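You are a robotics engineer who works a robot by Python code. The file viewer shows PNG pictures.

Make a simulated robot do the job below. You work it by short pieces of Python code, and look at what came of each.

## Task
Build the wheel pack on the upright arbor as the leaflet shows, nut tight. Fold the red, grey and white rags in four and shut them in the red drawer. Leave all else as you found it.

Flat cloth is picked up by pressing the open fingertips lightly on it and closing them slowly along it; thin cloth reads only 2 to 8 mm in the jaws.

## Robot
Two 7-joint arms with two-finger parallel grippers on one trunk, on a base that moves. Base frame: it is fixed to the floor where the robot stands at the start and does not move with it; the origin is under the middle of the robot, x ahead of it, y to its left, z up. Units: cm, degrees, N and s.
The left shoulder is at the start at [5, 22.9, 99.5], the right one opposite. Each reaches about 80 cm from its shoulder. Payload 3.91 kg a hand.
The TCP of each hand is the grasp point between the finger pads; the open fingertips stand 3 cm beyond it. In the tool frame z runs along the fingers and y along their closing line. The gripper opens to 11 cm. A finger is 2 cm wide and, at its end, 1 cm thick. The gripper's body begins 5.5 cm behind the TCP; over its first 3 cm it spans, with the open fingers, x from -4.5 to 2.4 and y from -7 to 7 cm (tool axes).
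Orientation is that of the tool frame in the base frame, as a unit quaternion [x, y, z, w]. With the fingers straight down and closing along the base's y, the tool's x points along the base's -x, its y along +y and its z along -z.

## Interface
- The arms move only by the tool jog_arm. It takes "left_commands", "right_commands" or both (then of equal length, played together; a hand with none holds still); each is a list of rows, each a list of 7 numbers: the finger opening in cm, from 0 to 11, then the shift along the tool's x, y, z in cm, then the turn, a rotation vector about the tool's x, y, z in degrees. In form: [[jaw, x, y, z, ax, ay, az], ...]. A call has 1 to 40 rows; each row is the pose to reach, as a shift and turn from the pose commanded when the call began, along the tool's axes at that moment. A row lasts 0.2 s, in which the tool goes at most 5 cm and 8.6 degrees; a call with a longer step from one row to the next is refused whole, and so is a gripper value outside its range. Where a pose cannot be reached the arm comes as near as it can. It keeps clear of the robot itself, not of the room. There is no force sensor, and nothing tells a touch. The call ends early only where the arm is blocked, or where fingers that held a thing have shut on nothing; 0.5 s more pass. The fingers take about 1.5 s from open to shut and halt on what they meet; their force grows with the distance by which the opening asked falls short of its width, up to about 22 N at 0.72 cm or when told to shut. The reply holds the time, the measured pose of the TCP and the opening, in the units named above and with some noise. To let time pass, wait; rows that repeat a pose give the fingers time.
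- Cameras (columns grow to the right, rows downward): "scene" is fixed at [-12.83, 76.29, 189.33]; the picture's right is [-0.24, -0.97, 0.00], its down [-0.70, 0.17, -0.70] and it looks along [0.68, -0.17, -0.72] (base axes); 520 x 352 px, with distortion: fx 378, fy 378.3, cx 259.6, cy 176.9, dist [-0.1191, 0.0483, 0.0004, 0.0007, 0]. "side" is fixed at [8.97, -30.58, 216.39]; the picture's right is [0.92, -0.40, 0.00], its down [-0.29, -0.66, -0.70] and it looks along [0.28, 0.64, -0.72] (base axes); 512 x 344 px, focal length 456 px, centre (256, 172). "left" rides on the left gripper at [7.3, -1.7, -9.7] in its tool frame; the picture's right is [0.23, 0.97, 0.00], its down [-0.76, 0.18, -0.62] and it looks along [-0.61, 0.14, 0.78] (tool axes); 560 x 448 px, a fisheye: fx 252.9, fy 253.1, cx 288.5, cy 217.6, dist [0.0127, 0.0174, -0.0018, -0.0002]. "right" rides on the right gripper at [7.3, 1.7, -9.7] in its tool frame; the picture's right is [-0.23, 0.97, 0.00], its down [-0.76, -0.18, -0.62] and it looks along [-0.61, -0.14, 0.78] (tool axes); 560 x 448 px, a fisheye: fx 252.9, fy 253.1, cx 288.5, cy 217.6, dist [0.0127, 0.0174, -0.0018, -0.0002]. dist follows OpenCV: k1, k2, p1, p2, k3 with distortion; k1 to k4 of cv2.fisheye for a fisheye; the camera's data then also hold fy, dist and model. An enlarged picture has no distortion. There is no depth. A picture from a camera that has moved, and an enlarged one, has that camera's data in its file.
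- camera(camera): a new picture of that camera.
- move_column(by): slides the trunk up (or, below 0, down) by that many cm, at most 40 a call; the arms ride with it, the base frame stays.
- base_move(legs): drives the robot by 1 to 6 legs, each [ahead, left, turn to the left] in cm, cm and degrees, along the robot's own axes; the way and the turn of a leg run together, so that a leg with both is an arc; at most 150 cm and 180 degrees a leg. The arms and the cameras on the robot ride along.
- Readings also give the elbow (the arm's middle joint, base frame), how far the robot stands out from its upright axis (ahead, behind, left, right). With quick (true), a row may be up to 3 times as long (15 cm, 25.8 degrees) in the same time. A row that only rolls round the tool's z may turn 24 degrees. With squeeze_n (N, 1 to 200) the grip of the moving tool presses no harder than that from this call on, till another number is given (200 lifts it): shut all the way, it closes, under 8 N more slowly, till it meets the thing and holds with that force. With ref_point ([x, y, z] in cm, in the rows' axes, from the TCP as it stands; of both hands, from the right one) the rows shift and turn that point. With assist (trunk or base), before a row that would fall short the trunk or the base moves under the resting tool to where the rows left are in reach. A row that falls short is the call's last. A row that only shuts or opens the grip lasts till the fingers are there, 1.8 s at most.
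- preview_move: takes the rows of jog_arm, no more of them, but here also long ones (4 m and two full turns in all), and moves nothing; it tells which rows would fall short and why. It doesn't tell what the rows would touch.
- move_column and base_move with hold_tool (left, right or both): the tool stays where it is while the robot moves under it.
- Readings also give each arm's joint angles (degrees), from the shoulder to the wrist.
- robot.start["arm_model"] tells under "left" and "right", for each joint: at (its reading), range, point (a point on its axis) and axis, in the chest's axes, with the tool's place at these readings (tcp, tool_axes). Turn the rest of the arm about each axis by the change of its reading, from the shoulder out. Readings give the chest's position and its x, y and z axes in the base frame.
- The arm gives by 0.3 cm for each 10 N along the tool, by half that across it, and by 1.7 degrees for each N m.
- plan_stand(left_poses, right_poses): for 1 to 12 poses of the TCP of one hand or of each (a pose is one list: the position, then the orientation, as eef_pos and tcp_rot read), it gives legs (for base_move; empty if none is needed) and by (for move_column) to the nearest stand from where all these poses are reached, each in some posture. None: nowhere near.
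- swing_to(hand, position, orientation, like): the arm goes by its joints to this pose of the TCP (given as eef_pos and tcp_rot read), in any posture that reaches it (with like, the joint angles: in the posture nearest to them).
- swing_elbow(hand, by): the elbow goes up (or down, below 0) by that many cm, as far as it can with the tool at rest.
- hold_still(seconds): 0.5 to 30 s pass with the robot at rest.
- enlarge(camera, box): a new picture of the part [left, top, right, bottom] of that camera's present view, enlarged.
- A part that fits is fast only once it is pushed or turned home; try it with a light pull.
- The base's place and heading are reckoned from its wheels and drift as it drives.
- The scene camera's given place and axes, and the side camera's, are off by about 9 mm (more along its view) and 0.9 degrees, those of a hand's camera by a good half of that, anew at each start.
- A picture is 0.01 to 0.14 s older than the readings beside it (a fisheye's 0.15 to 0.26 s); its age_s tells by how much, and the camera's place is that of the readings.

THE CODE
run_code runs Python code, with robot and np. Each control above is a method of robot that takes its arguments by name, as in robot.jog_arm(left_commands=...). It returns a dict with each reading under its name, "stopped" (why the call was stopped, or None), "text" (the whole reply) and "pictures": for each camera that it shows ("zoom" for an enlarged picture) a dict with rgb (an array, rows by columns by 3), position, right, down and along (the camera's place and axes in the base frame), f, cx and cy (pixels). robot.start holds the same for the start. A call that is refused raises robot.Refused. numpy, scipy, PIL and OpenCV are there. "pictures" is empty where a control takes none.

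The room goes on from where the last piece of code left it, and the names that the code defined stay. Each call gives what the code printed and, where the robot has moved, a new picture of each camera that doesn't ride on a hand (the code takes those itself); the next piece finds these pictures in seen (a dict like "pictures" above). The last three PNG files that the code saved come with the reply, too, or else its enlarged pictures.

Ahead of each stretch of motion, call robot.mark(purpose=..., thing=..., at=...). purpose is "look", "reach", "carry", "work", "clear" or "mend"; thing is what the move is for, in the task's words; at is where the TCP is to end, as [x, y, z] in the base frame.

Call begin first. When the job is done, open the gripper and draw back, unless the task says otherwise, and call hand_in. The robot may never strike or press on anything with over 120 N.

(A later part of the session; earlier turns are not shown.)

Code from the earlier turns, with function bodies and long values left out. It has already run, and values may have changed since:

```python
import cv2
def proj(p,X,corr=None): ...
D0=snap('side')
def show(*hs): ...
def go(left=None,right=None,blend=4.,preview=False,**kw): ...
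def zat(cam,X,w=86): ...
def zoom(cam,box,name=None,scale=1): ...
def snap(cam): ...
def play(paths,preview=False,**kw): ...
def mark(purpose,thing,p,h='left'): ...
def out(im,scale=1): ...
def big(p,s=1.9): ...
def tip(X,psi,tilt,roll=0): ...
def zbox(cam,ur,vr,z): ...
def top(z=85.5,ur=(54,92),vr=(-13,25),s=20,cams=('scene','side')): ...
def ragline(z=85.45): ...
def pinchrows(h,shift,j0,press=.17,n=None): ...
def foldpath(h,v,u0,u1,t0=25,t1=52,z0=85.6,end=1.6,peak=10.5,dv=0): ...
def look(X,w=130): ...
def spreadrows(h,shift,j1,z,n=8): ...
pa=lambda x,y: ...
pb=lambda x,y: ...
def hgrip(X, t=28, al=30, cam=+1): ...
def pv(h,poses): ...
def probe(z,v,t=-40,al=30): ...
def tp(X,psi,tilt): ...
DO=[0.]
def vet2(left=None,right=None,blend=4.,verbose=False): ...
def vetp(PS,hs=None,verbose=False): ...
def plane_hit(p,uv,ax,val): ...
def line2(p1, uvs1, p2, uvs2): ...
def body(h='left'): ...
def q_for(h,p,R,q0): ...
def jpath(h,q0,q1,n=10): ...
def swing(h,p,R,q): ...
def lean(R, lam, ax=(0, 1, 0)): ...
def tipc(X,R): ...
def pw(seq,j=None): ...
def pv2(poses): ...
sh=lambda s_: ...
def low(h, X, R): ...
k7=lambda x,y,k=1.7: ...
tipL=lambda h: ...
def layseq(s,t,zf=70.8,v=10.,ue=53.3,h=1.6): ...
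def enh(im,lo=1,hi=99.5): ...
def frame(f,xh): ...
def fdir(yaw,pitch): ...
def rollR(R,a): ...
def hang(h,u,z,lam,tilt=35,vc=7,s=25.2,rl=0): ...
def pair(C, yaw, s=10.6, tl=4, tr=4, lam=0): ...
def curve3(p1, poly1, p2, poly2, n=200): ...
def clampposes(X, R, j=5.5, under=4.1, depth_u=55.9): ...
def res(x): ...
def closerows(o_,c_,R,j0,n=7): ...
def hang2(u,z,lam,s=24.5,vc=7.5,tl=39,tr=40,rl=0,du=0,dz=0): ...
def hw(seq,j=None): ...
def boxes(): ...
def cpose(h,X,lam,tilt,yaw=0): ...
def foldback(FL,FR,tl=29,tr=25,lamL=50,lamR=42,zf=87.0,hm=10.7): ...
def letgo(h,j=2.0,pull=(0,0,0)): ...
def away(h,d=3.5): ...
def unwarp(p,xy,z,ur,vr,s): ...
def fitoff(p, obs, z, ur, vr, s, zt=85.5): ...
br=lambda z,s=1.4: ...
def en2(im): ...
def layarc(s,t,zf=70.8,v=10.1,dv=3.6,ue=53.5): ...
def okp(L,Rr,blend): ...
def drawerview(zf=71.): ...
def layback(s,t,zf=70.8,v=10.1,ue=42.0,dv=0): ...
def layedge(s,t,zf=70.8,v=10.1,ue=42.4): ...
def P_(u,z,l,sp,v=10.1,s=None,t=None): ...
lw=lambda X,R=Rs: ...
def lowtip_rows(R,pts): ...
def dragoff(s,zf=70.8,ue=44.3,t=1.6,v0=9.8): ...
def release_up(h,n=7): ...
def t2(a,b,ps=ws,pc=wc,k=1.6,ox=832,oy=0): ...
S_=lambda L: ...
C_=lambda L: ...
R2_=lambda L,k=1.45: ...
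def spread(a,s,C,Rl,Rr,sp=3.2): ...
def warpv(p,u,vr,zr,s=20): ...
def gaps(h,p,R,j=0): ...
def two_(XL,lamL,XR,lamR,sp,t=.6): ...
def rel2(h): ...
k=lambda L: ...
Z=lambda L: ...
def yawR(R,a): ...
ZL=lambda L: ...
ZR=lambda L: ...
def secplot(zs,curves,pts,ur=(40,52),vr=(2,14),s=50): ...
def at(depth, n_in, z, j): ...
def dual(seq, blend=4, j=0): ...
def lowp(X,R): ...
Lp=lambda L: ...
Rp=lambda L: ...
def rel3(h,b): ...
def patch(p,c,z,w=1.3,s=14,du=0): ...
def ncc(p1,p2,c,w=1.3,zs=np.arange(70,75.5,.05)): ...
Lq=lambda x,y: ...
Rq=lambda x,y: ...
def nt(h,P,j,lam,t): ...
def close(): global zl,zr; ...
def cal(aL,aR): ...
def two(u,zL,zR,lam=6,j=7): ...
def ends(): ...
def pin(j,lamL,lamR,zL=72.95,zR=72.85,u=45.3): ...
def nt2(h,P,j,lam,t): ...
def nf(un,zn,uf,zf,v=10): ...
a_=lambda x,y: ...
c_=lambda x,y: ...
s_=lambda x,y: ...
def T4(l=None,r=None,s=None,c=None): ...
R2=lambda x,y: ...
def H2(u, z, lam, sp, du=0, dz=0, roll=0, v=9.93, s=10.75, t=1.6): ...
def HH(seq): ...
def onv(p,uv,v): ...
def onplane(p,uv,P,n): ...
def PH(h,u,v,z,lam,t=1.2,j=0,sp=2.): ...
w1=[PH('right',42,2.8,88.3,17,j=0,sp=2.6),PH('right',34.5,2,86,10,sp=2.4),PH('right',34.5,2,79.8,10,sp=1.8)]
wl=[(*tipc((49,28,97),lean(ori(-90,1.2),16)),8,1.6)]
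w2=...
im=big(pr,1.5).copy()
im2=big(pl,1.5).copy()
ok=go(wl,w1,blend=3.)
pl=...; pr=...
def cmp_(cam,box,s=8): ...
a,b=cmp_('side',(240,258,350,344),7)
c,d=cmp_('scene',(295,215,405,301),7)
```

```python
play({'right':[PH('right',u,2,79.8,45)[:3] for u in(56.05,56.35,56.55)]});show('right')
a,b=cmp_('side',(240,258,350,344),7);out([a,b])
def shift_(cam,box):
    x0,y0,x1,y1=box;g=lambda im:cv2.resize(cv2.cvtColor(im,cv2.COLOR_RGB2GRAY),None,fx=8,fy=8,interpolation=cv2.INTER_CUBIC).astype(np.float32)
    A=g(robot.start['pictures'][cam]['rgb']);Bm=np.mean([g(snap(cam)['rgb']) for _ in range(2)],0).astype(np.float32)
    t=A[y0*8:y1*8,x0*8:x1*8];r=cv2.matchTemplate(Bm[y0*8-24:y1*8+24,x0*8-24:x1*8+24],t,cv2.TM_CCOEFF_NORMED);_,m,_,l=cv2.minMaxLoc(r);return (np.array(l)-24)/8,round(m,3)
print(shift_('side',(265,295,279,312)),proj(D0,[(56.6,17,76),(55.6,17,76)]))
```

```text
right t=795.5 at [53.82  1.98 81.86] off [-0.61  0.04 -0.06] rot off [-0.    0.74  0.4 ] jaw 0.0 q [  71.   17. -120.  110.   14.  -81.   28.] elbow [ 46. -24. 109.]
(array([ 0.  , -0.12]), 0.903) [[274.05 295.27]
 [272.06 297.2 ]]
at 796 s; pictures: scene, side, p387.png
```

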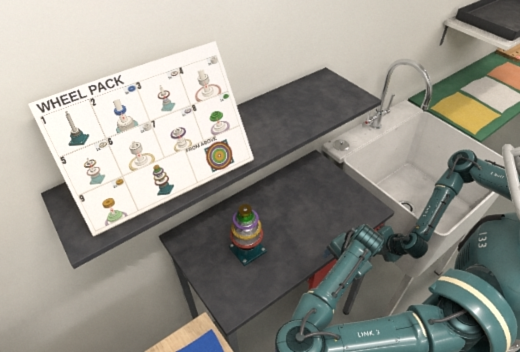

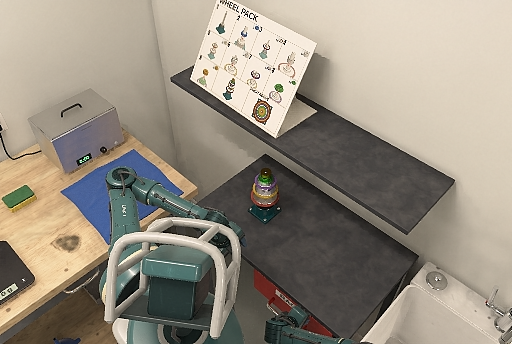

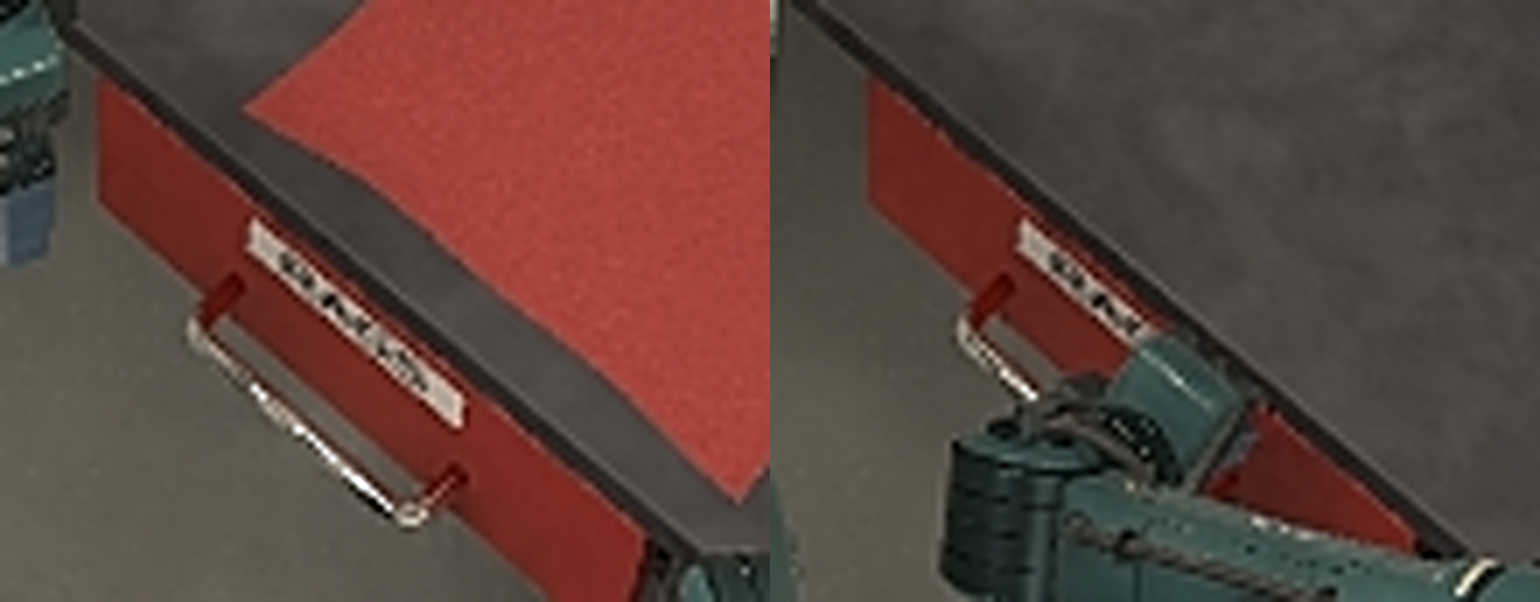

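```python
w3=[PH('right',52.8,2,81.6,43,j=0,sp=1.6),PH('right',48.5,.5,87,33,j=4,sp=2.2),PH('right',46,-2,93,22,j=8,sp=2.2)]
DO[0]=0
vet2(None,w3,blend=2.)
if okp(None,w3,2.):
    mark('clear','red drawer',w3[-1][0],'right')
    go(None,w3,blend=2.)
    print(shift_('side',(265,295,279,312)))
    out([big(robot.start['pictures']['scene'],1.6),big(snap('scene'),1.6),big(robot.start['pictures']['side'],1.6),big(snap('side'),1.6)])
    a=zat('side',(75.5,39.3,96),90);b=zat('scene',(75.5,39.3,96),100);c=zoom('scene',[20,35,265,240]);d=zoom('left',[420,0,560,190])
    out([big(a,1.6),big(b,1.6),big(c,1.6),big(d,1.2)])
```

```text
right 10 rows {'ik': (-0.0, 9), 'table.f': (1.4, 0), 'front.f': (0.1, 0)} q range [  71.   17. -120.  111.   15.  -91.   19.] [  84.   30. -101.  138.   56.  -83.   28.]
hand-hand 19.6 at row 3
every row is in reach
right t=798.0 at [44.9  -2.14 95.86] off [ 0.03 -0.07  0.08] rot off [-0.04 -0.04  0.22] jaw 7.99 q [  85.   30. -101.  138.   56.  -90.   19.] elbow [ 45. -30. 117.]
(array([ 0.  , -0.12]), 0.777)
at 798 s; pictures: scene, side, p388.png, p389.png
```

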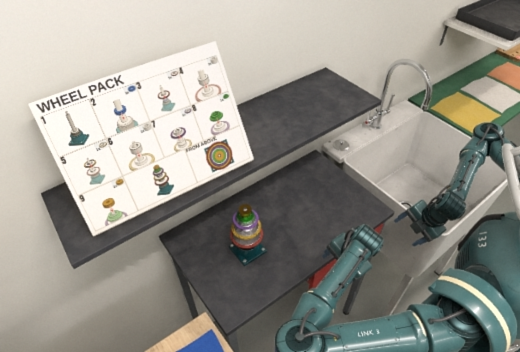

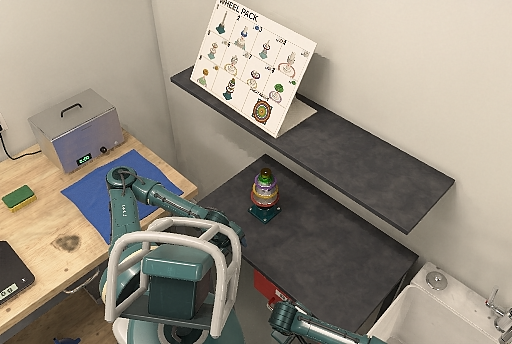

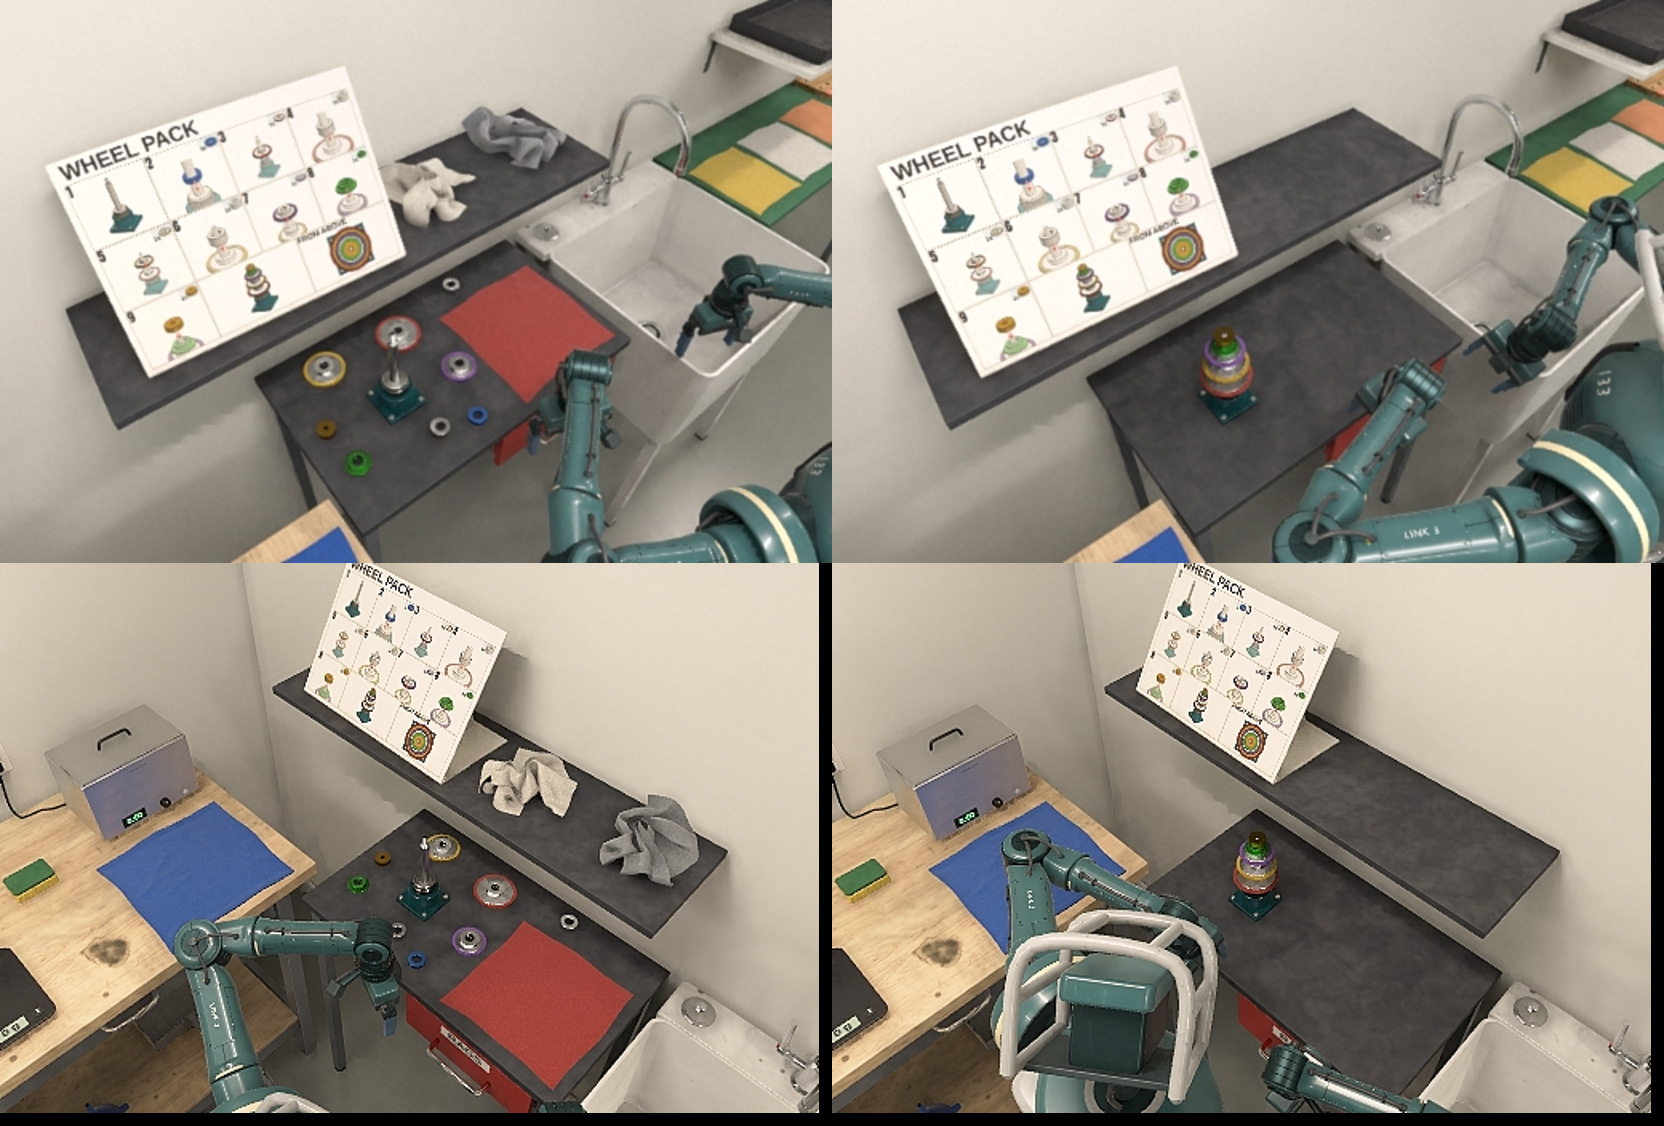

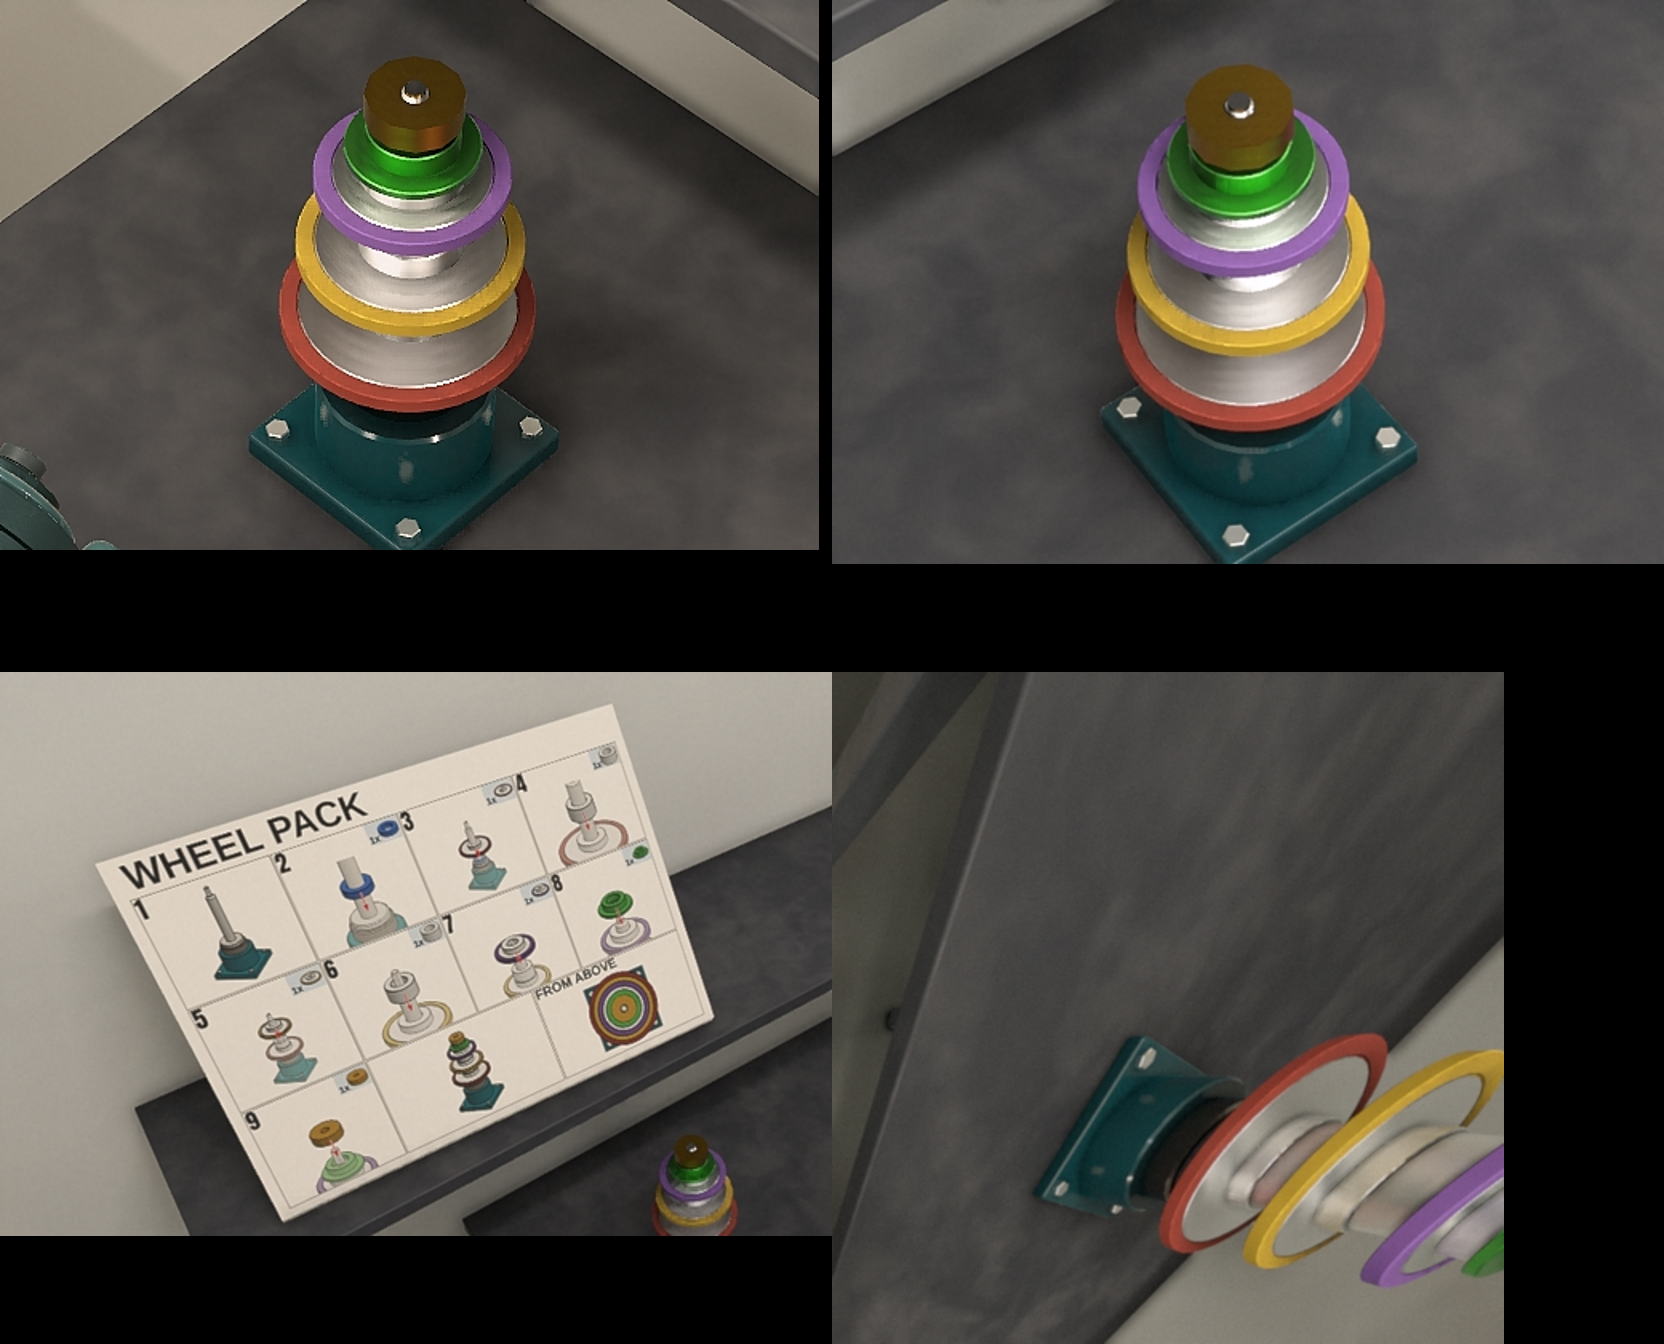

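Request:
hand_in()

```text
Handed in.
```

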